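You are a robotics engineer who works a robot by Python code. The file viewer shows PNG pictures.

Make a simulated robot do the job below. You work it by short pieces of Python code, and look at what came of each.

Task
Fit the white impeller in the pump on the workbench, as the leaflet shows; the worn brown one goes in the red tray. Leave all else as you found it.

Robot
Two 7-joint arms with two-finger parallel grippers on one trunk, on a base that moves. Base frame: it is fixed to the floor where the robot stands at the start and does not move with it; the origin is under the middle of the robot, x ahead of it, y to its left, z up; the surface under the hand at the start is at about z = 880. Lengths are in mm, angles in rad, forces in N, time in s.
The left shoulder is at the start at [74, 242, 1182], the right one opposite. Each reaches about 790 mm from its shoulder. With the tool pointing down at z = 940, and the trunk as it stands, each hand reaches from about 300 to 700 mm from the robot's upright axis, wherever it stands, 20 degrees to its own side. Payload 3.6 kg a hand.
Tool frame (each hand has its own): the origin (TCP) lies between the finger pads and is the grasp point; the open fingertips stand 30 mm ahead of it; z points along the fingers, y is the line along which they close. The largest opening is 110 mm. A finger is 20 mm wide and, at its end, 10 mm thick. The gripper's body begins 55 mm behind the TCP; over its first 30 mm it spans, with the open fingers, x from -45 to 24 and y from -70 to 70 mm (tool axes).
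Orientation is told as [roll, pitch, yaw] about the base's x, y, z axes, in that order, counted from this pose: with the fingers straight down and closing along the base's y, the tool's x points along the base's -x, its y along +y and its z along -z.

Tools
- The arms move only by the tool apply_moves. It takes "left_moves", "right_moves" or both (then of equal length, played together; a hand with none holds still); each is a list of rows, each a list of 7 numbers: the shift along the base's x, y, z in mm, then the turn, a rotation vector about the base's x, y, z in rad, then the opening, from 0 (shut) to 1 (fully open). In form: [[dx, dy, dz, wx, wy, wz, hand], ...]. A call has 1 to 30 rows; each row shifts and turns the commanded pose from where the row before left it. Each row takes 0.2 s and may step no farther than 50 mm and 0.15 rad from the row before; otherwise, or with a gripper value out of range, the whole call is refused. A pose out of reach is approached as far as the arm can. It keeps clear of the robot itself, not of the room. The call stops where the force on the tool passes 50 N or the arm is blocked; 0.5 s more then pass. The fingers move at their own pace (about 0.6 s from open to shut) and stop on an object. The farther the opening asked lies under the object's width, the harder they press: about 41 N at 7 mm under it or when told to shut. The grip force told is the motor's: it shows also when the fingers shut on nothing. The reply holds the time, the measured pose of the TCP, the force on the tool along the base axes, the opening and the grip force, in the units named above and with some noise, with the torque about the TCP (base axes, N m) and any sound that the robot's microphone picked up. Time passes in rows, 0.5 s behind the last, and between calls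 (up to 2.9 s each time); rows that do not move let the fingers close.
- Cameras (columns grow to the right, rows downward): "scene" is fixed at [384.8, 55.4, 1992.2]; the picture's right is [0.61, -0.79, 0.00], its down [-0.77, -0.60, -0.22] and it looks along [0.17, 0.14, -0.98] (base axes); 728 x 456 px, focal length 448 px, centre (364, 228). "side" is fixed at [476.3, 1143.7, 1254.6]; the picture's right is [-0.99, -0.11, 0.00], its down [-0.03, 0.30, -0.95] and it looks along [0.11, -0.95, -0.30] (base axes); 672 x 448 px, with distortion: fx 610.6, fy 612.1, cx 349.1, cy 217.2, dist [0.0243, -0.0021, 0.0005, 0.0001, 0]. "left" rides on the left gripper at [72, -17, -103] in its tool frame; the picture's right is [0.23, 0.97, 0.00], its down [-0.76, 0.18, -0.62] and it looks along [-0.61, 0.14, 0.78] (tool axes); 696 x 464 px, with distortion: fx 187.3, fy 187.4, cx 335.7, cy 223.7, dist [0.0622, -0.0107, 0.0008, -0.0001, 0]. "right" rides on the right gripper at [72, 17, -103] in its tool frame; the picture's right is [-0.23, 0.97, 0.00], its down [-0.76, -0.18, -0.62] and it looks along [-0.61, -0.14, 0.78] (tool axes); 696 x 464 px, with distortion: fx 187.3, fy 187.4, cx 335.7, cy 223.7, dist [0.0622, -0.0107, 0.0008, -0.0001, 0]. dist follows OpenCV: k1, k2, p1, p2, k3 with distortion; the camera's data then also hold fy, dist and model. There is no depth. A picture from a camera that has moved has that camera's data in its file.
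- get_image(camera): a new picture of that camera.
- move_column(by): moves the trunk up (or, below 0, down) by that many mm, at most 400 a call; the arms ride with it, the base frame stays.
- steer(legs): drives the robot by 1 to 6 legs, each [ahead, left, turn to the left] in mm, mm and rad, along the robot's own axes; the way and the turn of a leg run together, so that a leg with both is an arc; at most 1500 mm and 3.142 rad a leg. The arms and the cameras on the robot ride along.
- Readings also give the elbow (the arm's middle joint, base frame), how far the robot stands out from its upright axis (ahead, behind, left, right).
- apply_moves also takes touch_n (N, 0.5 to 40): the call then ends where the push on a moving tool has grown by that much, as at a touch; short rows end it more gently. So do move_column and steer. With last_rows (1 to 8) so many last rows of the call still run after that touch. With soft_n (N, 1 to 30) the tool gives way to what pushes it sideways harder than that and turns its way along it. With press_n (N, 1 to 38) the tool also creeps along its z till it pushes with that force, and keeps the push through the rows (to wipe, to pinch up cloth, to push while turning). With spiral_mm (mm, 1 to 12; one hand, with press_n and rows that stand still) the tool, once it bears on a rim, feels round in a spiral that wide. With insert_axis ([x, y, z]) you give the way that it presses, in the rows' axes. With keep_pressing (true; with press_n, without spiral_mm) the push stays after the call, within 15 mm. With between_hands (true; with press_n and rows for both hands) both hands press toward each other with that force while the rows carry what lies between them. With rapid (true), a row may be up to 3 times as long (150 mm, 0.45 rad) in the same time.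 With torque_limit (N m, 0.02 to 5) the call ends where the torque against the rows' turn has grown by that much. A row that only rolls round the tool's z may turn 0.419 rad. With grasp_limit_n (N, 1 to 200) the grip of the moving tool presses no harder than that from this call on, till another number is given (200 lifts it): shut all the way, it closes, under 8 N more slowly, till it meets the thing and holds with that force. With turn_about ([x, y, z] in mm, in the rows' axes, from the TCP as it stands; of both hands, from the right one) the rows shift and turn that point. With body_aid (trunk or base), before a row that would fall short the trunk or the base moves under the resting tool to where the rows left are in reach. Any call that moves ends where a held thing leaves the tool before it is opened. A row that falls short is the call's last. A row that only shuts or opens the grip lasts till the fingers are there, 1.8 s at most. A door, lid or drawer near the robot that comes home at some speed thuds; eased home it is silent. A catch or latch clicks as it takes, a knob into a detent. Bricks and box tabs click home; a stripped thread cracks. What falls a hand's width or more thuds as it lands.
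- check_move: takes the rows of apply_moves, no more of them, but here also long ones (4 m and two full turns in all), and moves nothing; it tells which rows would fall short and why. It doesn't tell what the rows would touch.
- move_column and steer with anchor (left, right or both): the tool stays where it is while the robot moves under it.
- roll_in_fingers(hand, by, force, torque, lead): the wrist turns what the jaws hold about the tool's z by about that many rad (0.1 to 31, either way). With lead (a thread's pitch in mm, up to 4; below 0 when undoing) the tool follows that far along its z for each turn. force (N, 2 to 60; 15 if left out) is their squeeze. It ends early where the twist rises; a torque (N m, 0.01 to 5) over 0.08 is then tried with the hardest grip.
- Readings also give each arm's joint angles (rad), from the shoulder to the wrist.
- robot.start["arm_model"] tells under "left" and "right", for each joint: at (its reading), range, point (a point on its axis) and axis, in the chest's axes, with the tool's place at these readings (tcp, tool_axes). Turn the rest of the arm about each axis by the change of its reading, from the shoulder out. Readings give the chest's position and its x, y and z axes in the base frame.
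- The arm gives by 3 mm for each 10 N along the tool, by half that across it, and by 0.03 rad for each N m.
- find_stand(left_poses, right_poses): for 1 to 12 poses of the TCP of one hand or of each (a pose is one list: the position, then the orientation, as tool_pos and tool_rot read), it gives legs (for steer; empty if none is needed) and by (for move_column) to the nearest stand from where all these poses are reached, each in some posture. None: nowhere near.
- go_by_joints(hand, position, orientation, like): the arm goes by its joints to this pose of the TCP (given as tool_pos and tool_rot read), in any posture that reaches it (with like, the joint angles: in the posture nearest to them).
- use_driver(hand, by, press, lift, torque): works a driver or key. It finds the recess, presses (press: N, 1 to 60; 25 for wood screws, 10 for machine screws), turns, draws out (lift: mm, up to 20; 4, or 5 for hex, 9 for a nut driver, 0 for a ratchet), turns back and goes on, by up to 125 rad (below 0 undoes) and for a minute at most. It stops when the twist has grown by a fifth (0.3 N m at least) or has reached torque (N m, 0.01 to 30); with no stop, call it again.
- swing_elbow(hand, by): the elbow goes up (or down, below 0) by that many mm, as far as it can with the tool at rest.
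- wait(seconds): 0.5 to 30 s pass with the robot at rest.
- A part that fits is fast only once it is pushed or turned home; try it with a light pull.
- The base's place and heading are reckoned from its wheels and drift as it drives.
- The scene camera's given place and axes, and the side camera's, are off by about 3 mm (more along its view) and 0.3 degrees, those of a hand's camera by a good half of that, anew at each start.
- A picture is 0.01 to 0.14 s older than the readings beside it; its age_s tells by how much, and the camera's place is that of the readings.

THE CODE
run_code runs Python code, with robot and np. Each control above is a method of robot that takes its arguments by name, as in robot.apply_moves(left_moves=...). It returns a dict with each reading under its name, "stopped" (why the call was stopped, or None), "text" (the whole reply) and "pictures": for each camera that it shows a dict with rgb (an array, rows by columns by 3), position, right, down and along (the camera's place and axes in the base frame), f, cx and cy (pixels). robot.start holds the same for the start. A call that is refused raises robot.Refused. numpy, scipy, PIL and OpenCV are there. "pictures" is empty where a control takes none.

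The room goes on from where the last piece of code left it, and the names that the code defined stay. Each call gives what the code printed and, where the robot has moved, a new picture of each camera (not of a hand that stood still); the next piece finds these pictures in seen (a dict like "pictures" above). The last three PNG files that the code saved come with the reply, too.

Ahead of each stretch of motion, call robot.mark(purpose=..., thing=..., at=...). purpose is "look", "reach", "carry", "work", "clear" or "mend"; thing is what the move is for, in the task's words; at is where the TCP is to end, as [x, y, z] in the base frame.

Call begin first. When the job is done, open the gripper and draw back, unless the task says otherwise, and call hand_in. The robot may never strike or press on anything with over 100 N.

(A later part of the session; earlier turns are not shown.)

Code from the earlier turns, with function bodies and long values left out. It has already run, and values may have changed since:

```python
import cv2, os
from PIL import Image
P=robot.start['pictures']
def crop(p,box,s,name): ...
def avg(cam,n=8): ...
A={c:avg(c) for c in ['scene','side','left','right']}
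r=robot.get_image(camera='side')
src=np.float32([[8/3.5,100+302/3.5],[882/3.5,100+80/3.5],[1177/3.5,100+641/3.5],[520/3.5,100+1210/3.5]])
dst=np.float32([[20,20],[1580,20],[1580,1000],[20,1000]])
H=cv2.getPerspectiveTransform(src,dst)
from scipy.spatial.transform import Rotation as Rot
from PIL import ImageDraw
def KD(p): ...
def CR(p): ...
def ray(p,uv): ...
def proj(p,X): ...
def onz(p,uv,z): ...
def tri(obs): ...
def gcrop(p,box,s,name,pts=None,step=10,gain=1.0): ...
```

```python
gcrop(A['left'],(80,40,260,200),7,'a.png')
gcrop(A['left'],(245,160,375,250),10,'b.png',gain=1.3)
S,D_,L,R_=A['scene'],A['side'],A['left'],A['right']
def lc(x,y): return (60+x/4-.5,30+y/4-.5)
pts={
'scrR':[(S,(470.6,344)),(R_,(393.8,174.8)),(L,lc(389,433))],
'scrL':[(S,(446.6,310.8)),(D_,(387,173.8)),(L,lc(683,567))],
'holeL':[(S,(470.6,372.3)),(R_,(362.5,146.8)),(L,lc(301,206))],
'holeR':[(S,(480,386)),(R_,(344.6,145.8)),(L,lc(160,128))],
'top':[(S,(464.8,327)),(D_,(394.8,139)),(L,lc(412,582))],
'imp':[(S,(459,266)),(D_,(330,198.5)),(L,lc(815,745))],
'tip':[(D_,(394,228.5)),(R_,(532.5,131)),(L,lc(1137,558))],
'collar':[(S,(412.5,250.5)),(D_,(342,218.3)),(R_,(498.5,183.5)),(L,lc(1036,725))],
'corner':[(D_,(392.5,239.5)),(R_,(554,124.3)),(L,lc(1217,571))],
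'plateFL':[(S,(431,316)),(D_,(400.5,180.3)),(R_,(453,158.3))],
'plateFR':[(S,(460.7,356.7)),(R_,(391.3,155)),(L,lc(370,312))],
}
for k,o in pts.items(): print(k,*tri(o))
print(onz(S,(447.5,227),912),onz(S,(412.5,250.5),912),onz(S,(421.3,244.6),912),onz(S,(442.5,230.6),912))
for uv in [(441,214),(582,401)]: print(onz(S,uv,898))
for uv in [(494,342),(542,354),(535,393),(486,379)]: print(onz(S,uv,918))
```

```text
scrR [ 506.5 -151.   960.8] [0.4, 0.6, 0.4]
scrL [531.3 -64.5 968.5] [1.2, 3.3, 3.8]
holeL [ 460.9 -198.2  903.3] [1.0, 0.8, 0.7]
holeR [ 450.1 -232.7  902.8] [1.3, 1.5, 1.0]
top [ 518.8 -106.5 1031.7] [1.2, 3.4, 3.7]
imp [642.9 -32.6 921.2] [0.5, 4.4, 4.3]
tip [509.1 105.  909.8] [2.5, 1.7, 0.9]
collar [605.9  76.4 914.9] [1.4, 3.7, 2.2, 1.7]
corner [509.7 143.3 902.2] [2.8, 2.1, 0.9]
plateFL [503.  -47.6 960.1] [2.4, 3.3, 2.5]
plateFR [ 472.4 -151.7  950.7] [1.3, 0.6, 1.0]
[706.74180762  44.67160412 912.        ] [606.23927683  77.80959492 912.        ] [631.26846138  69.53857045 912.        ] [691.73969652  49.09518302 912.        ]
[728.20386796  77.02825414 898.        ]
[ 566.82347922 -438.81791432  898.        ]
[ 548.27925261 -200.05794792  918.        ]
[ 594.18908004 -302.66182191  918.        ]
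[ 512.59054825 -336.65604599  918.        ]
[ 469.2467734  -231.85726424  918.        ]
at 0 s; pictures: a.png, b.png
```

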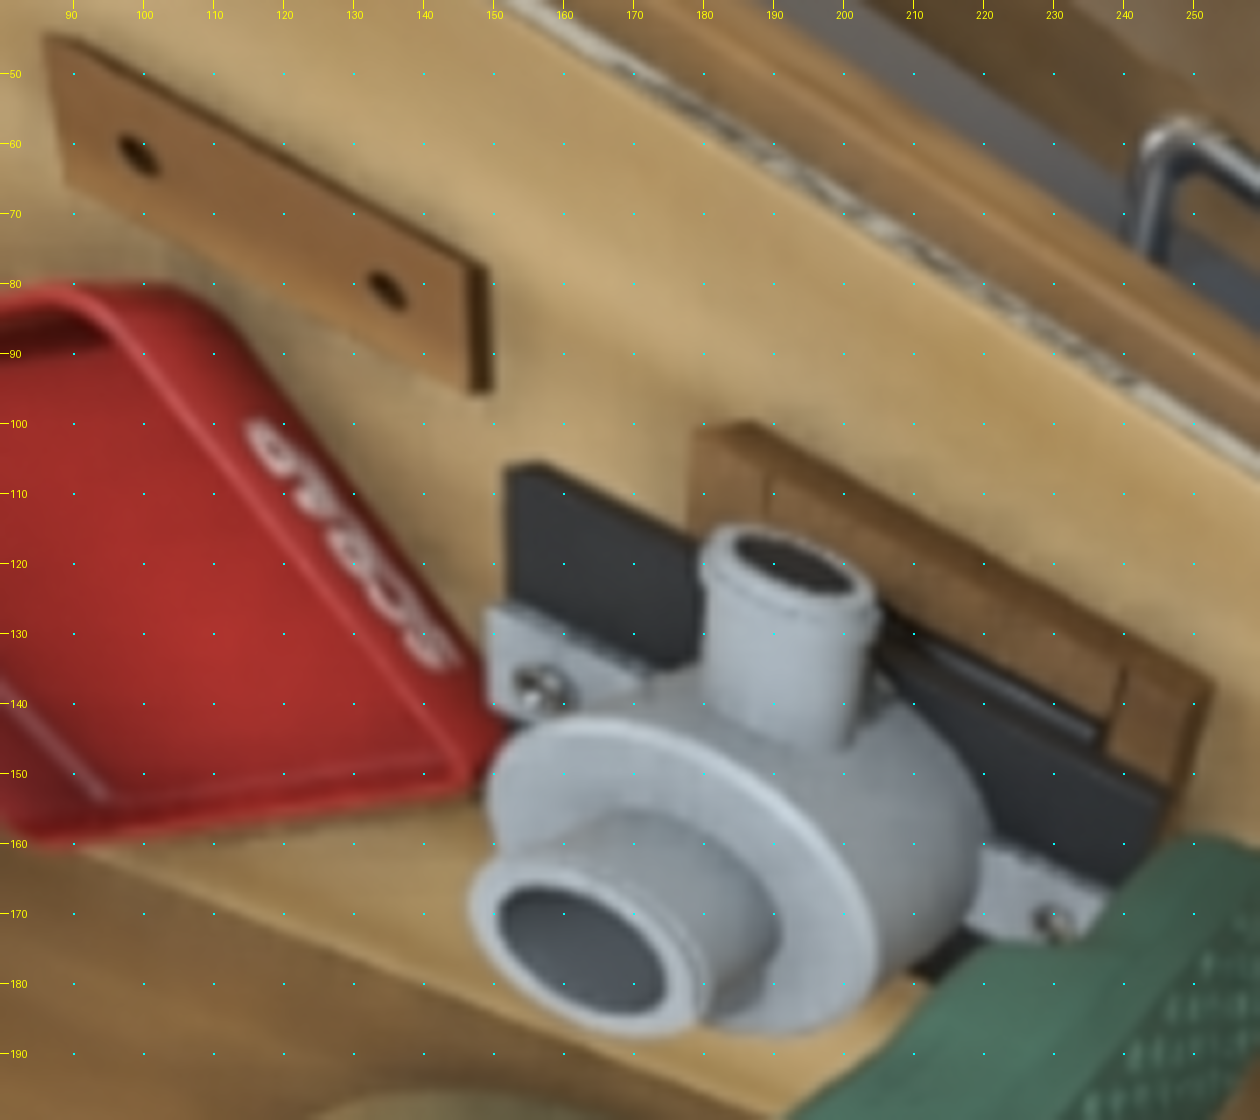

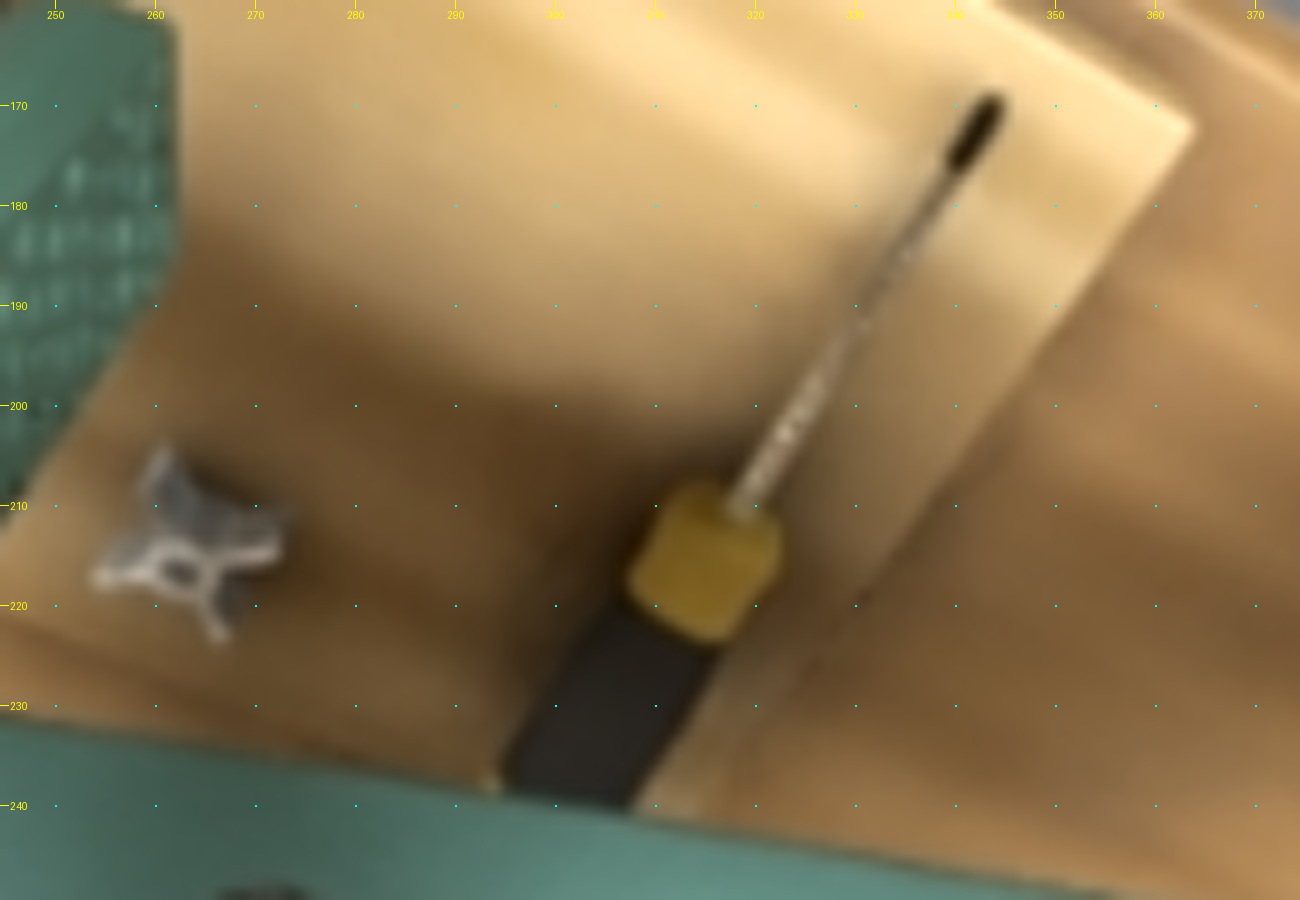

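```python
R0=np.diag([-1.,1,-1])
def RM(rpy): return Rot.from_euler('xyz',rpy).as_matrix()@R0
def RPY(R): return Rot.from_matrix(R@R0.T).as_euler('xyz')
def YAW(deg): return RM([0,0,np.radians(deg)])
st=dict(robot.start)
def upd(r,show=True):
    for k,v in r.items():
        if k not in('pictures',): st[k]=v
    if show: print(r['text'])
    return r
def pose(h): return np.array(st[h+'_tool_pos'],float),RM(st[h+'_tool_rot'])
grip={'left':1.0,'right':1.0}
def dense(h,wps,v,w,blend):
    p,R=pose(h); g=grip[h]; Ps=[p];Rs=[R];Gs=[g]
    for (q,Q,gg) in wps:
        q=p if q is None else np.array(q,float); Q=R if Q is None else Q; gg=g if gg is None else gg
        rv=Rot.from_matrix(Q@R.T).as_rotvec()
        n=max(2,int(np.ceil(20*max(np.linalg.norm(q-p)/v,np.linalg.norm(rv)/w))))
        for i in range(1,n+1):
            t=i/n; Ps.append(p+(q-p)*t); Rs.append(Rot.from_rotvec(rv*t).as_matrix()@R); Gs.append(g+(gg-g)*t)
        p,R,g=q,Q,gg
    qs=Rot.from_matrix(Rs).as_quat()
    for i in range(1,len(qs)):
        if qs[i]@qs[i-1]<0: qs[i]*=-1
    X=np.c_[np.array(Ps),qs,Gs]; k=int(20*blend)
    Xp=np.r_[np.repeat(X[:1],k-1,0),X,np.repeat(X[-1:],k-1,0)]
    return np.stack([np.convolve(Xp[:,j],np.ones(k)/k,'valid') for j in range(8)],1)
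def torows(X,n):
    t=np.linspace(0,len(X)-1,n+1); Y=np.stack([np.interp(t,np.arange(len(X)),X[:,j]) for j in range(8)],1)
    Rs=Rot.from_quat(Y[:,3:7]); rows=[]
    for i in range(n):
        rows.append([*map(float,Y[i+1,:3]-Y[i,:3]),*map(float,(Rs[i+1]*Rs[i].inv()).as_rotvec()),float(np.clip(Y[i+1,7],0,1))])
    return rows
def plan(left=None,right=None,v=40,w=0.135,blend=2):
    Xs={h:dense(h,wp,v,w,blend) for h,wp in(('left',left),('right',right)) if wp}
    n=max(int(np.ceil((len(X)-1)/20)) for X in Xs.values())
    return {h+'_moves':torows(X,n) for h,X in Xs.items()}
def brief(r):
    print('t',r.get('time'),'stopped:',r['stopped'])
    for h in('left','right'):
        print(' ',h,r[h+'_tool_pos'],r[h+'_tool_rot'],'F',r[h+'_ft_force'],'T',r[h+'_torque'],'open',r[h+'_opening'],r[h+'_grip_force'],'q',r[h+'_joint angles'])
    for l in r['text'].split('\n'):
        if not l.startswith(('left_','right_','time','trunk','robot x','stands','chest')): print('  >',l)
def run(pl,show=True,**kw):
    n=len(next(iter(pl.values())))
    for i in range(0,n,30):
        r=robot.apply_moves(**{k:v[i:i+30] for k,v in pl.items()},**kw); upd(r,False)
        for k,v in pl.items(): grip[k[:-6]]=v[i:i+30][-1][6]
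        if r['stopped']: break
    if show: brief(r)
    return r
def go(left=None,right=None,v=40,w=0.135,blend=2,show=True,**kw): return run(plan(left,right,v,w,blend),show,**kw)
def HOR(deg): return Rot.from_euler('z',deg,degrees=True).as_matrix()@Rot.from_euler('y',-90,degrees=True).as_matrix()@R0
pl=plan(left=[([470,230,1240],YAW(-60),.5)],right=[([540,-110,1150],YAW(-10),.8),([620,73,1020],YAW(-17.5),.55)])
print(len(pl['left_moves'])); print(robot.check_move(**pl)['text'])
def longrows(h,wps):
    p,R=pose(h);rows=[]
    for q,Q in wps:
        rows.append([*map(float,np.array(q)-p),*map(float,Rot.from_matrix(Q@R.T).as_rotvec()),.4]);p,R=np.array(q,float),Q
    return rows
for th in (0,30,50):
    Lw=[([470,230,1240],YAW(th-90))]*4+[([550,50,1240],YAW(th-90)),([550,50,1140],YAW(th-90))]
    Rw=[([620,73,1080],YAW(-17.5)),([620,73,931],YAW(-17.5)),([610,70,1000],YAW(-17.5))]+[(np.array([550,50,1090])-18*HOR(th)[:,2],HOR(th))]*3
    c=robot.check_move(left_moves=longrows('left',Lw),right_moves=longrows('right',Rw)); print(th,c)
```

```text
13
left hand would fall short: row 10, 11, 13 (row 10: joint 5 at its end (1 is at the shoulder); short by 11.0 mm and 0.07 rad; another posture of the arm reaches the last pose; with body_aid the robot looks for a place from which the rows are in reach)
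right hand would fall short: row 12, 13 (row 12: joint 2 at its end (1 is at the shoulder); short by 30.0 mm and 0.017 rad; no clear posture reaches the last pose from here; it does with the base 71.0 mm ahead and 71.0 to the left; it does with the tool turned by [0.244, -0.471, 0.0] rad about the base axes; with body_aid the robot looks for a place from which the rows are in reach)
0 {'stopped': None, 'text': 'left hand would fall short: row 1, 2, 3, 4, 5 (row 1: joint 5 at its end (1 is at the shoulder); short by 38.0 mm and 0.332 rad; another posture of the arm reaches the last pose; with body_aid the robot looks for a place from which the rows are in reach)\nright hand would fall short: row 1, 2, 3, 4, 5, 6 (row 1: the arm is stretched; short by 41.0 mm and 0.035 rad; another posture of the arm reaches the last pose; with body_aid the robot looks for a place from which the rows are in reach)', 'left hand would fall short': 'row 1, 2, 3, 4, 5 (row 1: joint 5 at its end (1 is at the shoulder); short by 38.0 mm and 0.332 rad; another posture of the arm reaches the last pose; with body_aid the robot looks for a place from which the rows are in reach)', 'right hand would fall short': 'row 1, 2, 3, 4, 5, 6 (row 1: the arm is stretched; short by 41.0 mm and 0.035 rad; another posture of the arm reaches the last pose; with body_aid the robot looks for a place from which the rows are in reach)', 'pictures': {}}
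30 {'stopped': None, 'text': 'left hand would fall short: row 1, 2, 3, 4, 5 (row 1: joint 5 at its end (1 is at the shoulder); short by 34.0 mm and 0.209 rad; another posture of the arm reaches the last pose; with body_aid the robot looks for a place from which the rows are in reach)\nright hand would fall short: row 1, 2, 3, 4, 5, 6 (row 1: joint 2, 7 at its end (1 is at the shoulder); short by 41.0 mm and 0.035 rad; another posture of the arm reaches the last pose; with body_aid the robot looks for a place from which the rows are in reach)', 'left hand would fall short': 'row 1, 2, 3, 4, 5 (row 1: joint 5 at its end (1 is at the shoulder); short by 34.0 mm and 0.209 rad; another posture of the arm reaches the last pose; with body_aid the robot looks for a place from which the rows are in reach)', 'right hand would fall short': 'row 1, 2, 3, 4, 5, 6 (row 1: joint 2, 7 at its end (1 is at the shoulder); short by 41.0 mm and 0.035 rad; another posture of the arm reaches the last pose; with body_aid the robot looks for a place from which the rows are in reach)', 'pictures': {}}
50 {'stopped': None, 'text': 'left hand would fall short: row 1, 2, 3, 4, 5 (row 1: joint 5 at its end (1 is at the shoulder); short by 40.0 mm and 0.157 rad; another posture of the arm reaches the last pose; with body_aid the robot looks for a place from which the rows are in reach)\nright hand would fall short: row 1, 2, 3, 4, 5, 6 (row 1: joint 2, 7 at its end (1 is at the shoulder); short by 41.0 mm and 0.035 rad; another posture of the arm reaches the last pose; with body_aid the robot looks for a place from which the rows are in reach)', 'left hand would fall short': 'row 1, 2, 3, 4, 5 (row 1: joint 5 at its end (1 is at the shoulder); short by 40.0 mm and 0.157 rad; another posture of the arm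 reaches the last pose; with body_aid the robot looks for a place from which the rows are in reach)', 'right hand would fall short': 'row 1, 2, 3, 4, 5, 6 (row 1: joint 2, 7 at its end (1 is at the shoulder); short by 41.0 mm and 0.035 rad; another posture of the arm reaches the last pose; with body_aid the robot looks for a place from which the rows are in reach)', 'pictures': {}}
at 0 s; pictures: scene, side
```

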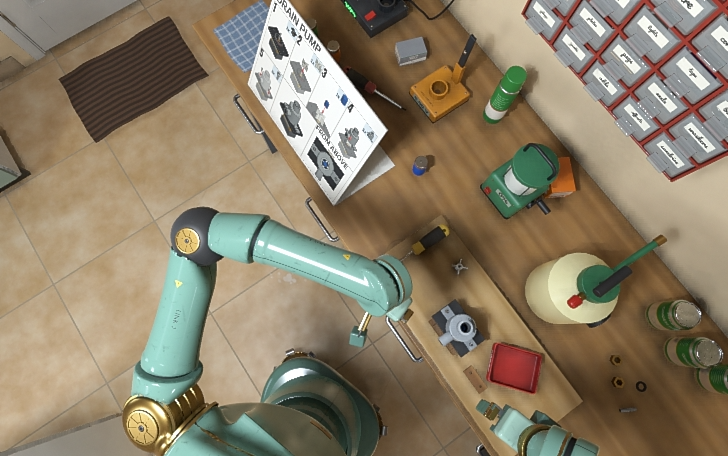

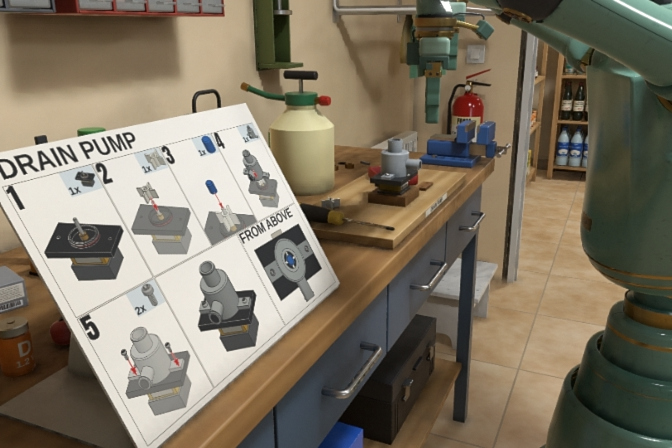

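```python
from scipy.optimize import least_squares
AM=robot.start['arm_model']
def fk(h,q,cp=None,cR=None):
    m=AM[h]; cp=np.array(st['chest position']) if cp is None else cp; cR=np.array(st['chest axes']).T if cR is None else cR
    R=np.eye(3);t=np.zeros(3);J=[]
    for i in range(7):
        a=np.array(m['axis'][i]);a=a/np.linalg.norm(a);p=np.array(m['point'][i]); J.append(cp+cR@(R@p+t))
        Ri=cv2.Rodrigues(a*(q[i]-m['at'][i]))[0]; t=t+R@(p-Ri@p); R=R@Ri
    return cp+cR@(R@np.array(m['tcp'])+t), cR@R@np.array(m['tool_axes']).T, np.array(J)
for h in('left','right'): print(fk(h,st[h+'_joint angles'])[:2])
P6=lambda p,R:[*map(float,p),*map(float,RPY(R))]
Rp=[P6([620,73,931],YAW(-17.5)),P6([620,73,1050],YAW(-17.5)),P6([643,-33,931],YAW(-60)),P6([506,-151,990],YAW(-106)),P6([531,-64,990],YAW(-106)),P6([450,-233,935],YAW(-106)),P6([519,-108,1120],YAW(-106)),P6([560,30,1060],HOR(40))]
Lp=[P6([506,-151,1120],YAW(-50)),P6([531,-64,1120],YAW(-50)),P6([506,-151,1200],YAW(-50)),P6([575,42,1190],YAW(-50)),P6([575,42,1110],YAW(-50)),P6([500,200,1190],YAW(-50))]
print(robot.find_stand(left_poses=Lp,right_poses=Rp))
print(robot.find_stand(right_poses=Rp))
Lp2=Rp[:2]+[P6([643,-33,931],YAW(30)),P6([506,-151,990],YAW(74)),P6([450,-233,935],YAW(74)),P6([530,-265,940],YAW(0)),P6([560,0,1060],HOR(-40))]
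Rp2=[P6([506,-151,1120],YAW(-50)),P6([531,-64,1120],YAW(-50)),P6([531,-64,1200],YAW(-50)),P6([575,-12,1190],YAW(-130))]
print(robot.find_stand(left_poses=Lp2,right_poses=Rp2))
# leaflet corners, sprayer
print(tri([(S,(387.5,130)),(D_,(246,103))]),onz(S,(333.5,205),880),onz(S,(394.5,165),880),onz(S,(247.5,84),880))
print('sprayer red',tri([(S,(575,301)),(D_,(325,100))]),'nozzle',tri([(S,(662,240)),(D_,(243,86))]))
print('base',onz(S,(377,400),250),onz(S,(345,372),250),onz(S,(310,357),250), 'handle',onz(S,(398,339),820))
```

```text
(array([ 451.81101802,   77.94082306, 1131.28135789]), array([[-1.00003622e+00,  8.34074019e-04,  8.41858886e-04],
       [ 8.27509006e-04,  9.99998882e-01,  1.41849585e-03],
       [-8.40566241e-04,  1.42384291e-03, -1.00003533e+00]]))
(array([ 408.70016693, -240.09222334, 1193.67133293]), array([[-9.99982143e-01, -1.79090333e-05,  1.07365825e-03],
       [-1.51527497e-06,  9.99999975e-01,  2.79318269e-04],
       [-1.07366293e-03,  2.65451318e-04, -9.99982104e-01]]))
code6:13: UserWarning: Gimbal lock detected. Setting third angle to zero since it is not possible to uniquely determine all angles.
  Rp=[P6([620,73,931],YAW(-17.5)),P6([620,73,1050],YAW(-17.5)),P6([643,-33,931],YAW(-60)),P6([506,-151,990],YAW(-106)),P6([531,-64,990],YAW(-106)),P6([450,-233,935],YAW(-106)),P6([519,-108,1120],YAW(-106)),P6([560,30,1060],HOR(40))]
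{'stopped': None, 'text': 'legs: None\nby: None', 'legs': None, 'by': None, 'pictures': {}}
{'stopped': None, 'text': 'legs: [[75.0, 75.0, 0.0], [0.0, 0.0, 0.262]]\nby: 0.0', 'legs': [[75.0, 75.0, 0.0], [0.0, 0.0, 0.262]], 'by': 0.0, 'pictures': {}}
code6:17: UserWarning: Gimbal lock detected. Setting third angle to zero since it is not possible to uniquely determine all angles.
  Lp2=Rp[:2]+[P6([643,-33,931],YAW(30)),P6([506,-151,990],YAW(74)),P6([450,-233,935],YAW(74)),P6([530,-265,940],YAW(0)),P6([560,0,1060],HOR(-40))]
{'stopped': None, 'text': 'legs: None\nby: None', 'legs': None, 'by': None, 'pictures': {}}
(array([ 726.5,  261.1, 1147.5]), [0.3, 0.3]) [583.17759067 309.58709541 880.        ] [766.69956895 251.50316027 880.        ] [706.55265765 711.48646384 880.        ]
sprayer red (array([ 685. , -239.6, 1096.1]), [0.4, 0.4]) nozzle (array([ 889.5, -304.9, 1117.7]), [3.1, 3.1])
base [ 215.5361677  -136.94472115  250.        ] [220.2259232   16.62085891 250.        ] [181.7207542  153.25190199 250.        ] handle [419.47818372 -26.98890812 820.        ]
at 0 s; pictures: scene, side
```

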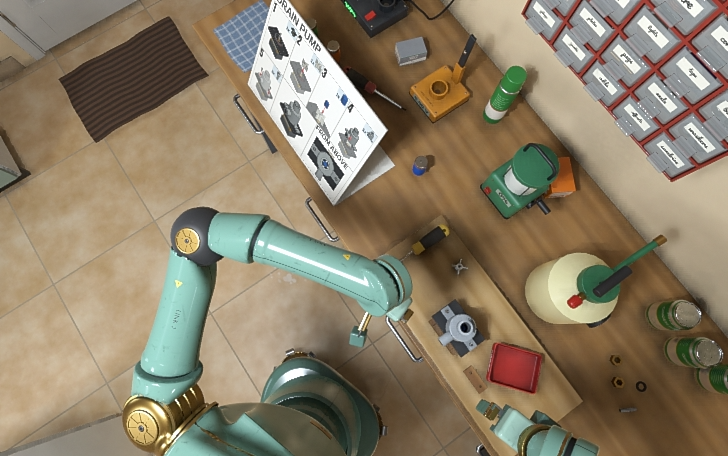

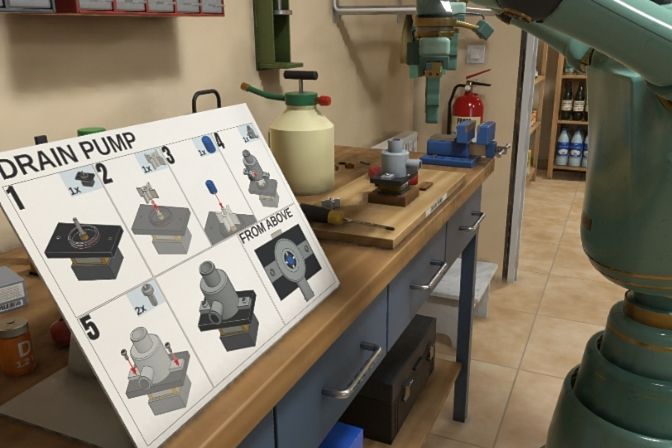

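```python
from scipy.optimize import minimize
import time,warnings; warnings.filterwarnings('ignore')
CP0=np.array(robot.start['chest position']); CR0=np.array(robot.start['chest axes']).T
def chest(bx,by,hd,dz=0):
    Rz=Rot.from_euler('z',hd,degrees=True).as_matrix(); return Rz@CP0+[bx,by,dz],Rz@CR0
def ikm(h,p,R,ch,q0=None,full=False):
    rg=np.array(AM[h]['range']); q0=np.array(st[h+'_joint angles'] if q0 is None else q0,float); n=7 if full else 6
    def eq(x):
        P,Q,_=fk(h,x[:7],*ch)
        e=Rot.from_matrix(Q@R.T).as_rotvec() if full else (R.T@Q[:,2])[:2]
        return np.r_[(P-p)/300,e]
    def iq(x): return np.r_[x[:n]-rg[:n,0]-x[7],rg[:n,1]-x[:n]-x[7]]
    s=minimize(lambda x:-x[7]+1e-3*np.sum((x[:7]-q0)**2),np.r_[q0,0],method='SLSQP',constraints=[{'type':'eq','fun':eq},{'type':'ineq','fun':iq}],options={'maxiter':40,'ftol':1e-4})
    ok=np.abs(eq(s.x)).max()<5e-3
    return (s.x[7] if ok else np.nan),s.x[:7]
t0=time.time()
for z in (830,930,1030,1130,1200):
    print('z',z,'y',list(range(-250,101,50)))
    for x in (350,400,450,500,550):
        print(x,' '.join('%5.2f'%ikm('right',np.array([x,y,z]),YAW(0),chest(0,0,0))[0] for y in range(-250,101,50)))
print(time.time()-t0)
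```

```text
z 830 y [-250, -200, -150, -100, -50, 0, 50, 100]
350  0.30  0.31  0.35  0.42  0.51  0.58  0.46  0.32
400  0.48  0.49  0.52  0.59  0.63  0.59  0.46  0.31
450  0.67  0.66  0.66  0.67  0.68  0.58  0.43  0.26
500  0.73  0.72  0.72  0.72  0.66  0.52  0.36  0.17
550  0.79  0.78  0.77  0.71  0.58  0.42  0.22   nan
z 930 y [-250, -200, -150, -100, -50, 0, 50, 100]
350  0.16  0.17  0.21  0.28  0.38  0.51  0.48  0.32
400  0.34  0.35  0.39  0.46  0.56  0.64  0.49  0.32
450  0.55  0.56  0.59  0.66  0.75  0.62  0.46  0.30
500  0.77  0.78  0.78  0.79  0.71  0.57  0.41  0.23
550  0.81  0.81  0.81  0.77  0.63  0.48  0.30  0.08
z 1030 y [-250, -200, -150, -100, -50, 0, 50, 100]
350  0.14  0.15  0.19  0.27  0.37  0.49  0.48  0.32
400  0.33  0.34  0.38  0.45  0.54  0.65  0.49  0.33
450  0.53  0.54  0.58  0.65  0.74  0.62  0.46  0.30
500  0.76  0.77  0.80  0.86  0.72  0.57  0.41  0.23
550  0.83  0.85  0.86  0.78  0.64  0.48  0.31  0.09
z 1130 y [-250, -200, -150, -100, -50, 0, 50, 100]
350  0.25  0.26  0.30  0.37  0.47  0.59  0.49  0.33
400  0.43  0.44  0.48  0.55  0.64  0.64  0.48  0.32
450  0.63  0.64  0.68  0.74  0.75  0.60  0.44  0.28
500  0.80  0.82  0.84  0.83  0.69  0.54  0.38  0.19
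550  0.79  0.81  0.83  0.74  0.60  0.44  0.25 -0.08
z 1200 y [-250, -200, -150, -100, -50, 0, 50, 100]
350  0.40  0.41  0.45  0.51  0.61  0.64  0.48  0.32
400  0.57  0.58  0.62  0.68  0.73  0.62  0.46  0.29
450  0.61  0.65  0.69  0.71  0.72  0.57  0.41  0.23
500  0.64  0.67  0.70  0.72  0.64  0.49  0.32  0.11
550  0.67  0.69  0.71  0.67  0.53  0.36  0.13   nan
2.3327972888946533
at 0 s; pictures: none, as the robot has not moved
```

```python
def emu(wps,bx,by,hd,dz):
    Rz=Rot.from_euler('z',-hd,degrees=True).as_matrix()
    return [(Rz@(np.array(p,float)-[bx,by,dz]),Rz@R) for p,R in wps]
def chk(Lw,Rw,stand=None):
    kw={}
    if Lw: kw['left_moves']=longrows('left',emu(Lw,*stand) if stand else Lw)
    if Rw: kw['right_moves']=longrows('right',emu(Rw,*stand) if stand else Rw)
    try: t=robot.check_move(**kw)['text']
    except robot.Refused as e: t='REF '+str(e)
    return t.replace('; with body_aid the robot looks for a place from which the rows are in reach','').replace(' (1 is at the shoulder)','')
for stand in [(80,0,0,0),(90,0,0,100),(90,-20,0,100),(100,20,0,100)]:
    th=45; Hp=np.array([570,30,1070.])
    park=([520,230,1170],YAW(-45))
    Lw=[park]*5+[(Hp+[0,0,130],YAW(th-90)),(Hp+[0,0,50],YAW(th-90)),(Hp+[0,0,50],YAW(th-90)),([531,-64,1130],YAW(-45)),([470,-100,1140],YAW(-45)),([506,-151,1120],YAW(-45)),([506,-151,1160],YAW(-45))]
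    rp=([440,-330,1060],YAW(-30))
    Rw=[([540,-110,1150],YAW(-15)),([620,73,1020],YAW(-17.5)),([620,73,931],YAW(-17.5)),([610,70,1000],YAW(-17.5))]+[(Hp-18*HOR(th)[:,2],HOR(th))]*3+[(Hp-100*HOR(th)[:,2],HOR(th))]+[rp]*4
    print(stand,chk(Lw,Rw,stand),'\n')
```

```text
(80, 0, 0, 0) right hand would fall short: row 5, 6, 7, 8, 9 (row 5: joint 5 at its end; short by 40.0 mm and 0.733 rad; another posture of the arm reaches the last pose) 

(90, 0, 0, 100) left hand would fall short: row 7, 8, 9 (row 7: the arm would meet the other arm; short by 35.0 mm and 0.0 rad; the last pose is in reach with the trunk moved by -100.0 mm)
right hand would fall short: row 5, 6, 7, 8, 9 (row 5: joint 5 at its end; short by 51.0 mm and 0.925 rad; another posture of the arm reaches the last pose) 

(90, -20, 0, 100) left hand would fall short: row 9 (row 9: the arm would meet the other arm; short by 98.0 mm and 0.0 rad; the last pose is in reach with the trunk moved by -50.0 mm)
right hand would fall short: row 5, 6, 7, 8, 9 (row 5: joint 5 at its end; short by 49.0 mm and 0.89 rad; another posture of the arm reaches the last pose) 

(100, 20, 0, 100) left hand would fall short: row 7, 8, 9 (row 7: the arm would meet the other arm; short by 46.0 mm and 0.0 rad; the last pose is in reach with the trunk moved by -100.0 mm)
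right hand would fall short: row 5, 6, 7, 8, 9 (row 5: joint 5 at its end; short by 52.0 mm and 0.942 rad; another posture of the arm reaches the last pose)
at 0 s; pictures: scene, side
```

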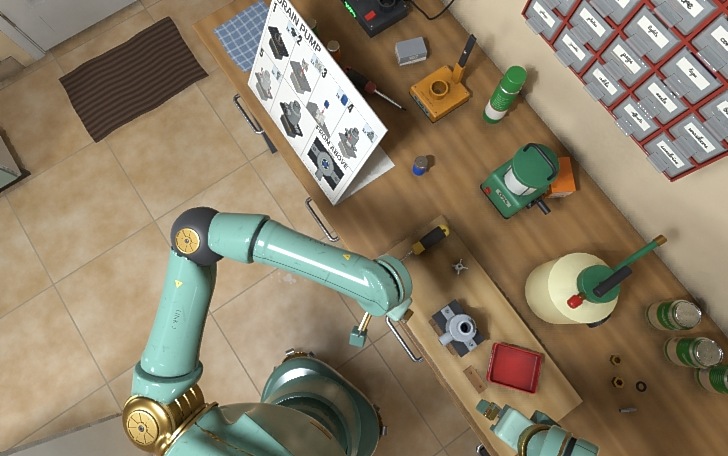

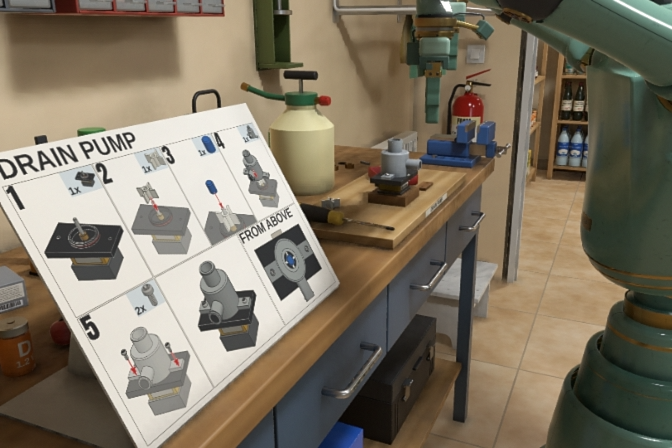

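```python
def TIL(th,ph): return Rot.from_euler('z',th,degrees=True).as_matrix()@Rot.from_euler('y',-ph,degrees=True).as_matrix()@R0
stand=(80,0,0,0)
t0=time.time()
for Hp in ([560,30,1070.],):
  Hp=np.array(Hp)
  for ph in (90,70,50):
    for th in (-17,10,30,60,80,100):
        Q=TIL(th,ph)
        Rw=[([540,-110,1150],YAW(-15)),([620,73,1020],YAW(-17.5)),([620,73,931],YAW(-17.5)),([610,70,1000],YAW(-17.5))]+[(Hp-18*Q[:,2],Q),(Hp-80*Q[:,2],Q)]
        m,q=ikm('right',Hp-18*Q[:,2],Q,chest(*stand),full=True)
        print(ph,th,round(m,2),q.round(2),chk(None,Rw,stand)[:150])
print(time.time()-t0)
```

```text
90 -17 -0.12 [ 2.31 -0.52 -2.3   1.85 -2.98  2.35 -1.33] right hand would fall short: row 2, 3, 4, 5, 6 (row 2: the arm would meet the other arm; short by 78.0 mm and 0.0 rad; another posture of the arm reac
90 10 -0.2 [ 2.59 -0.6  -2.5   2.18 -3.06  1.87 -0.67] right hand would fall short: row 2, 3, 4, 5, 6 (row 2: the arm would meet the other arm; short by 78.0 mm and 0.0 rad; the last pose is in reach with 
90 30 -0.54 [ 2.76 -0.94 -2.82  2.28 -3.4   1.79 -0.03] right hand would fall short: row 2, 3, 4, 5, 6 (row 2: the arm would meet the other arm; short by 78.0 mm and 0.0 rad; another posture of the arm reac
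90 60 0.14 [ 0.83  0.6  -0.95  2.16 -2.72  0.46 -2.86] right hand would fall short: row 2, 3, 4, 5, 6 (row 2: the arm would meet the other arm; short by 78.0 mm and 0.0 rad; another posture of the arm reac
90 80 -1.14 [ 0.79  0.5  -0.73  1.92 -1.57  0.74 -4.14] right hand would fall short: row 2, 3, 4, 5, 6 (row 2: the arm would meet the other arm; short by 78.0 mm and 0.0 rad; another posture of the arm reac
90 100 -1.61 [ 0.84  0.28 -0.54  1.59 -1.57  1.41 -4.61] right hand would fall short: row 2, 3, 4, 5, 6 (row 2: the arm would meet the other arm; short by 78.0 mm and 0.0 rad; another posture of the arm reac
70 -17 0.11 [ 2.3  -0.29 -2.09  1.9  -2.75  2.09 -1.38] right hand would fall short: row 2, 3, 4, 5, 6 (row 2: the arm would meet the other arm; short by 78.0 mm and 0.0 rad; another posture of the arm reac
70 10 0.07 [ 2.66 -0.33 -2.36  2.21 -2.79  1.37 -0.76] right hand would fall short: row 2, 3, 4, 5, 6 (row 2: the arm would meet the other arm; short by 78.0 mm and 0.0 rad; the last pose is in reach with 
70 30 -0.42 [ 2.39  0.12 -2.32  2.31 -3.29  1.34 -1.12] right hand would fall short: row 2, 3, 4, 5, 6 (row 2: the arm would meet the other arm; short by 78.0 mm and 0.0 rad; the last pose is in reach with 
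70 60 0.25 [ 1.29  0.67 -1.24  2.19 -2.61  0.81 -2.75] right hand would fall short: row 2, 3, 4, 5, 6 (row 2: the arm would meet the other arm; short by 78.0 mm and 0.0 rad; another posture of the arm reac
70 80 -0.67 [ 1.41  0.7  -1.32  1.96 -1.57  0.59 -3.67] right hand would fall short: row 2, 3, 4, 5, 6 (row 2: the arm would meet the other arm; short by 78.0 mm and 0.0 rad; another posture of the arm reac
70 100 -1.38 [ 1.14  0.45 -0.87  1.65 -1.57  1.32 -4.38] right hand would fall short: row 2, 3, 4, 5, 6 (row 2: the arm would meet the other arm; short by 78.0 mm and 0.0 rad; another posture of the arm reac
50 -17 0.32 [ 2.21 -0.08 -1.9   1.85 -2.54  1.96 -1.56] right hand would fall short: row 2, 3, 4, 5, 6 (row 2: the arm would meet the other arm; short by 78.0 mm and 0.0 rad; another posture of the arm reac
50 10 0.41 [ 2.42  0.05 -2.09  2.1  -2.45  1.31 -1.42] right hand would fall short: row 2, 3, 4, 5, 6 (row 2: the arm would meet the other arm; short by 78.0 mm and 0.0 rad; another posture of the arm reac
50 30 0.32 [ 2.47  0.19 -2.2   2.18 -2.54  0.9  -1.44] right hand would fall short: row 2, 3, 4, 5, 6 (row 2: the arm would meet the other arm; short by 78.0 mm and 0.0 rad; another posture of the arm reac
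50 60 0.43 [ 2.02  0.57 -1.84  2.08 -2.14  0.71 -2.57] right hand would fall short: row 2, 3, 4, 5, 6 (row 2: the arm would meet the other arm; short by 78.0 mm and 0.0 rad; another posture of the arm reac
50 80 -0.51 [ 1.82  0.61 -1.62  1.9  -1.57  0.8  -3.52] right hand would fall short: row 2, 3, 4, 5, 6 (row 2: the arm would meet the other arm; short by 78.0 mm and 0.0 rad; another posture of the arm reac
50 100 -1.2 [ 1.52  0.49 -1.23  1.65 -1.57  1.32 -4.2 ] right hand would fall short: row 2, 3, 4, 5, 6 (row 2: the arm would meet the other arm; short by 78.0 mm and 0.0 rad; another posture of the arm reac
16.338085651397705
at 0 s; pictures: scene, side
```

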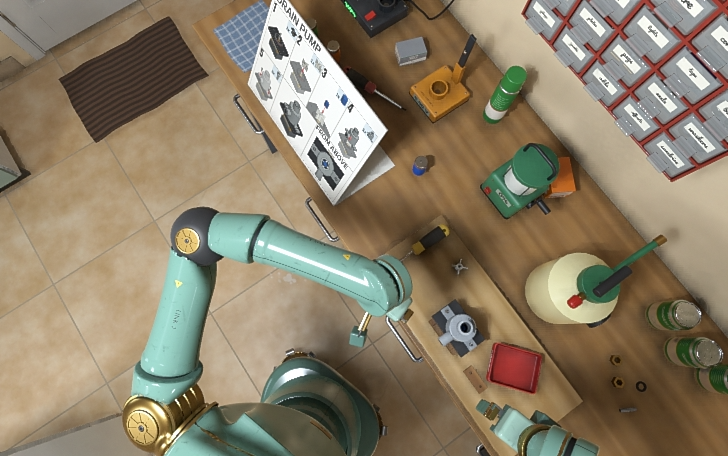

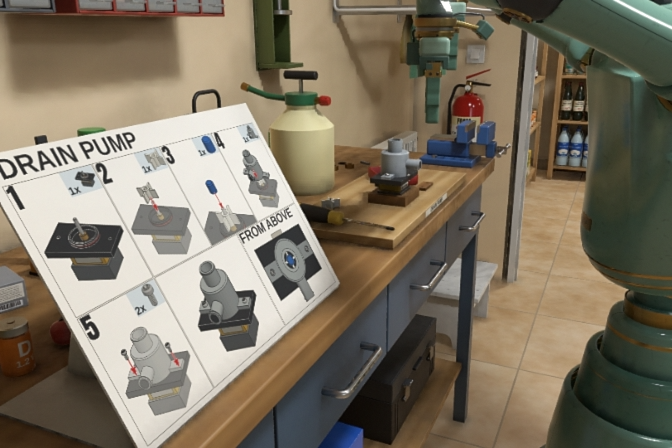

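```python
def LH(Q,sgn=1):
    z=Q[:,0]; y=sgn*Q[:,2]; return np.c_[np.cross(y,z),y,z]
stand=(80,0,0,0)
for Hp in ([560,30,1070.],[590,20,1060.]):
  Hp=np.array(Hp)
  for th,ph in ((60,70),(60,55),(50,55),(40,55)):
    Q=TIL(th,ph); QL=LH(Q); a=Q[:,0]
    park=([520,230,1170],YAW(-30))
    Lw=[park]*5+[(Hp-a*130,QL),(Hp-a*50,QL),(Hp-a*50,QL),(Hp-a*50,QL),([531,-64,1130],YAW(-45))]
    rp=([440,-330,1060],YAW(-30))
    Rw=[([540,-110,1150],YAW(-15)),([620,73,1020],YAW(-17.5)),([620,73,931],YAW(-17.5)),([610,70,1000],YAW(-17.5))]+[(Hp-18*Q[:,2],Q)]*3+[(Hp-100*Q[:,2],Q)]+[rp]*2
    m,q=ikm('right',Hp-18*Q[:,2],Q,chest(*stand),full=True); m2,q2=ikm('left',Hp-a*50,QL,chest(*stand),full=True)
    print(Hp,th,ph,round(m,2),q.round(2),round(m2,2),q2.round(2),np.degrees(RPY(QL)).round(),'\n  ',chk(Lw,Rw,stand))
```

```text
[ 560.   30. 1070.] 60 70 0.25 [ 1.29  0.67 -1.24  2.19 -2.61  0.81 -2.75] 0.29 [ 1.69  0.36 -1.16  1.48  2.58 -2.2   1.45] [-20.   0. -30.] 
   right hand would fall short: row 9 (row 9: joint 4 at its end; short by 237.0 mm and 1.553 rad; another posture of the arm reaches the last pose)
[ 560.   30. 1070.] 60 55 0.39 [ 1.82  0.63 -1.66  2.12 -2.31  0.79 -2.61] 0.24 [ 1.5   0.37 -0.92  1.43  2.63 -2.24  1.4 ] [-35.   0. -30.] 
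   every row is in reach
[ 560.   30. 1070.] 50 55 0.29 [ 1.93  0.57 -1.77  2.18 -2.58  0.92 -2.23] 0.11 [ 1.57  0.32 -1.    1.3   2.75 -2.33  1.25] [-35.   0. -40.] 
   left hand would fall short: row 6, 7 (row 6: joint 5 at its end; short by 101.0 mm and 0.384 rad; another posture of the arm reaches the last pose)
[ 560.   30. 1070.] 40 55 0.13 [ 2.13  0.45 -1.95  2.22 -2.73  1.03 -1.86] -0.03 [ 1.64  0.27 -1.11  1.16  2.89 -2.43  1.11] [-35.   0. -50.] 
   left hand would fall short: row 6, 7, 8, 9 (row 6: joint 5 at its end; short by 123.0 mm and 0.489 rad; another posture of the arm reaches the last pose)
[ 590.   20. 1060.] 60 70 0.34 [ 1.44  0.71 -1.42  2.08 -2.52  0.59 -2.66] 0.34 [ 1.63  0.25 -1.06  1.31  2.52 -2.33  1.43] [-20.   0. -30.] 
   every row is in reach
[ 590.   20. 1060.] 60 55 0.5 [ 2.02  0.6  -1.93  2.02 -2.18  0.51 -2.51] 0.28 [ 1.47  0.25 -0.84  1.25  2.58 -2.37  1.38] [-35.   0. -30.] 
   every row is in reach
[ 590.   20. 1060.] 50 55 0.35 [ 1.88  0.59 -1.76  2.09 -2.51  0.84 -2.33] 0.15 [ 1.55  0.2  -0.92  1.09  2.71 -2.47  1.24] [-35.   0. -40.] 
   left hand would fall short: row 6 (row 6: joint 5 at its end; short by 106.0 mm and 0.349 rad; another posture of the arm reaches the last pose)
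[ 590.   20. 1060.] 40 55 0.16 [ 2.03  0.5  -1.91  2.13 -2.7   0.97 -1.98] 0.0 [ 1.63  0.14 -1.03  0.92  2.86 -2.58  1.1 ] [-35.   0. -50.] 
   left hand would fall short: row 6, 7 (row 6: joint 5 at its end; short by 134.0 mm and 0.454 rad; another posture of the arm reaches the last pose)
at 0 s; pictures: scene, side
```

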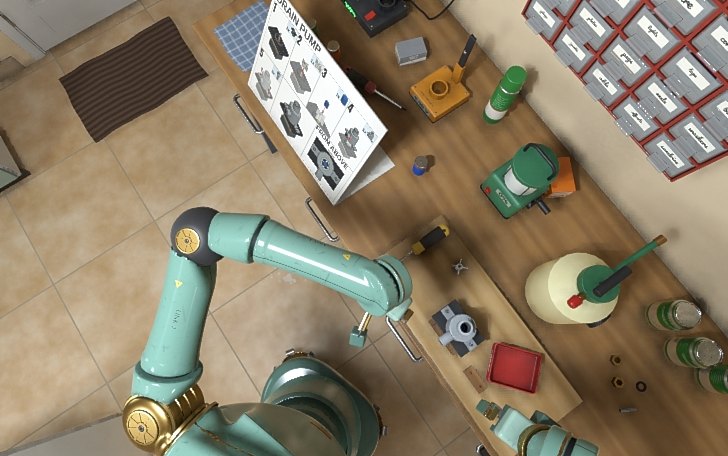

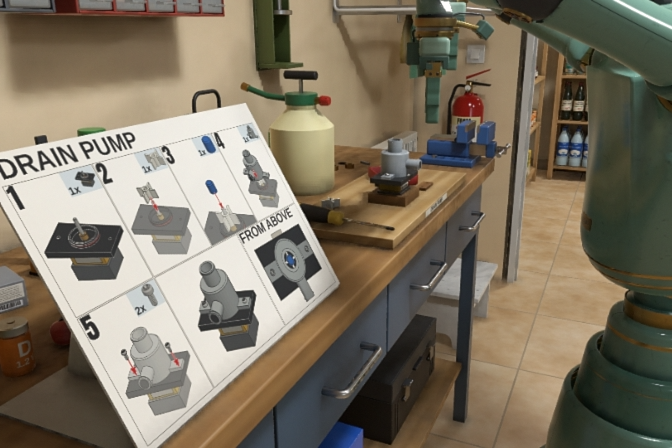

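```python
robot.mark(purpose='reach',thing='screwdriver',at=[491,-240,1192])
r=upd(robot.steer(legs=[[80,0,0]]))
def snap(cams=('scene','side','left','right'),n=6):
    o={}
    for c in cams:
        o[c]=avg(c,n); o[c]['cam']=c
        o[c]['tcp']={h:pose(h) for h in('left','right')}
    return o
B=snap()
for c in B: print(c,B[c]['position'],B[c]['along'])
```

```text
time: 1.7
left_tool_pos: [532.1, 76.4, 1130.5]
left_tool_rot: [0.002, 0.002, -0.001]
left_ft_force: [-0.6, 0.3, -0.3]
left_torque: [0.03, -0.02, -0.04]
left_opening: 109.8
left_grip_force: 0.0
left_joint angles: [2.154, 0.428, -1.674, 1.721, 2.602, -1.943, 1.909]
left_elbow: [424.4, 342.3, 1307.1]
right_tool_pos: [488.9, -242.1, 1191.8]
right_tool_rot: [0.0, 0.0, -0.001]
right_ft_force: [0.2, 0.3, -0.5]
right_torque: [-0.06, -0.01, 0.0]
right_opening: 109.9
right_grip_force: 0.1
right_joint angles: [2.306, 0.908, -1.63, 1.923, -1.92, 2.292, -2.909]
right_elbow: [334.0, -470.8, 1300.7]
trunk travel left (down, up): [-298.0, 465.0]
robot x, y, heading: [76.0, 2.0, -0.007]
stands out: [508.0, 301.0, 406.0, 536.0]
chest position: [133.7, 1.2, 1183.9]
chest axes: [[0.9888, -0.0014, -0.1495], [0.0015, 1.0, 0.0002], [0.1495, -0.0004, 0.9888]]
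scene [ 384.8   55.4 1992.2] [ 0.1743  0.1359 -0.9753]
side [ 476.3 1143.7 1254.6] [ 0.1058 -0.9489 -0.2973]
left [ 459.8   60.1 1234.5] [ 0.6057  0.1409 -0.7831]
right [ 415.4 -223.6 1295.3] [ 0.6057 -0.1416 -0.783 ]
at 2 s; pictures: scene, right, left, side
```

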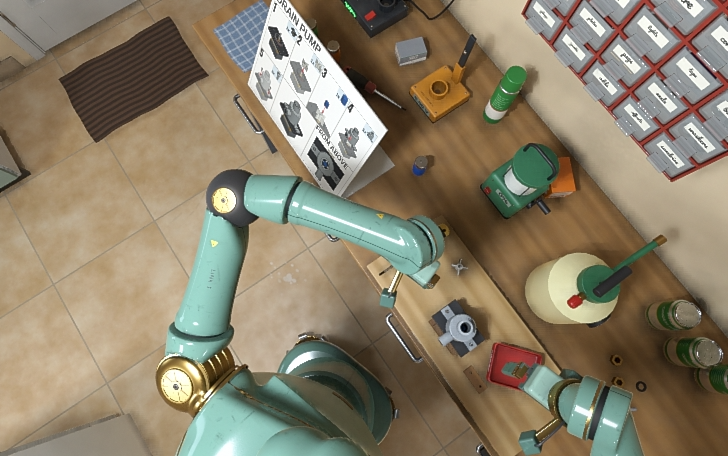

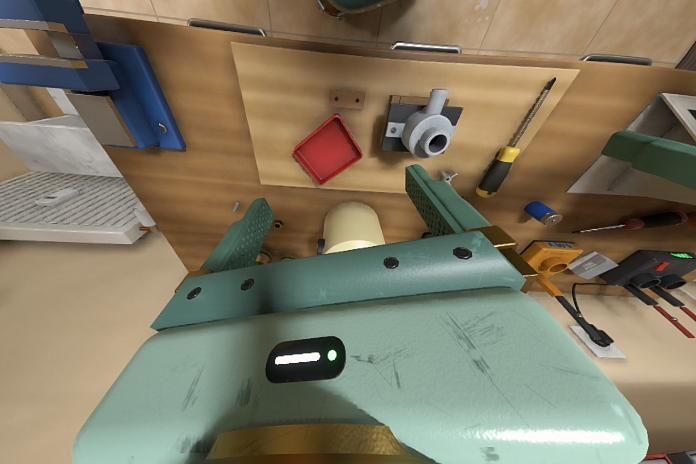

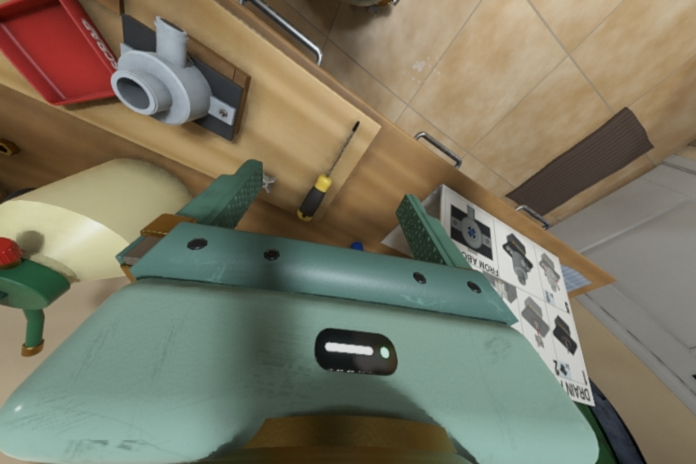

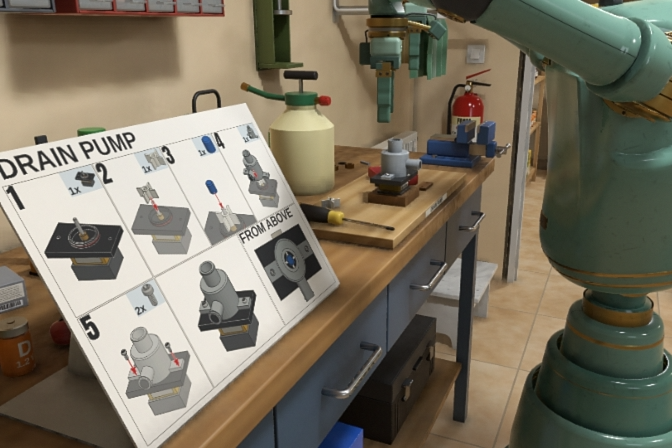

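```python
for i in range(5):
    p=robot.get_image(camera='right')['pictures']['right']; print(p['position'],p['right'],p['along'])
print(seen['right']['position'],seen['left']['position'])
print(A['right']['position'],A['left']['position'])
for h in('left','right'):
    p,R,_=fk(h,st[h+'_joint angles']); print(h,p,RPY(R),pose(h)[0], R.T@(B[h]['position']-p))
    p,R,_=fk(h,robot.start[h+'_joint angles'],CP0,CR0); print(h,p,RPY(R), R.T@(A[h]['position']-p))
    p,R,_=fk(h,AM[h]['at'],CP0,CR0); print(h,p,RPY(R), R.T@(A[h]['position']-p),'\n',CR(A[h])@R)
gcrop(B['right'],(430,60,590,210),7,'a.png')
gcrop(B['left'],(250,105,390,230),8,'b.png')
gcrop(B['side'],(295,185,405,250),11,'c.png')
```

```text
[ 415.4 -223.6 1295.3] [ 0.2274  0.9738 -0.    ] [ 0.6057 -0.1416 -0.783 ]
[ 415.4 -223.6 1295.3] [ 0.2274  0.9738 -0.    ] [ 0.6057 -0.1416 -0.783 ]
[ 415.4 -223.6 1295.3] [ 0.2274  0.9738 -0.    ] [ 0.6057 -0.1416 -0.783 ]
[ 415.4 -223.6 1295.3] [ 0.2274  0.9738 -0.    ] [ 0.6057 -0.1416 -0.783 ]
[ 415.4 -223.6 1295.3] [ 0.2274  0.9738 -0.    ] [ 0.6057 -0.1416 -0.783 ]
[ 415.4 -223.6 1295.3] [ 459.8   60.1 1234.5]
[ 337.2 -224.3 1297.4] [ 382.2   61.2 1232.8]
left [ 532.04111682   78.12429927 1130.56447799] [ 0.00117736 -0.00133966 -0.00136191] [ 532.1   76.4 1130.5] [  72.08453095  -18.00213343 -104.06271456]
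left [ 451.81101802   77.94082306 1131.28135789] [ 0.00142149 -0.00084059 -0.00083138] [  69.51435331  -16.6543185  -101.60457777]
left [ 451.92177   77.69936 1131.09073] [0.00030137 0.00021258 0.00068109] [  69.7572558   -16.42125837 -101.70309471] 
 [[ 2.26679224e-01  9.73969758e-01  5.17869781e-04]
 [-7.61507167e-01  1.77558303e-01 -6.23421401e-01]
 [-6.07286719e-01  1.40913059e-01  7.81932775e-01]]
right [ 488.48580888 -239.97528632 1192.13850208] [ 0.00036581  0.00112018 -0.00384966] [ 488.9 -242.1 1191.8] [  73.26612018   16.12946405 -103.07736581]
right [ 408.70016693 -240.09222334 1193.67133293] [ 2.72386412e-04 -1.07368180e-03  9.56973234e-06] [  71.38749663   15.82103836 -103.79916645]
right [ 408.8772  -240.10616 1193.40981] [ 9.19514787e-05 -9.88617925e-05 -1.06935127e-04] [  71.66749778   15.80791452 -103.99391598] 
 [[-2.25378642e-01  9.74266691e-01 -2.45266486e-04]
 [-7.63641249e-01 -1.76837010e-01 -6.20930459e-01]
 [-6.04997483e-01 -1.39760883e-01  7.83843571e-01]]
at 2 s; pictures: a.png, b.png, c.png
```

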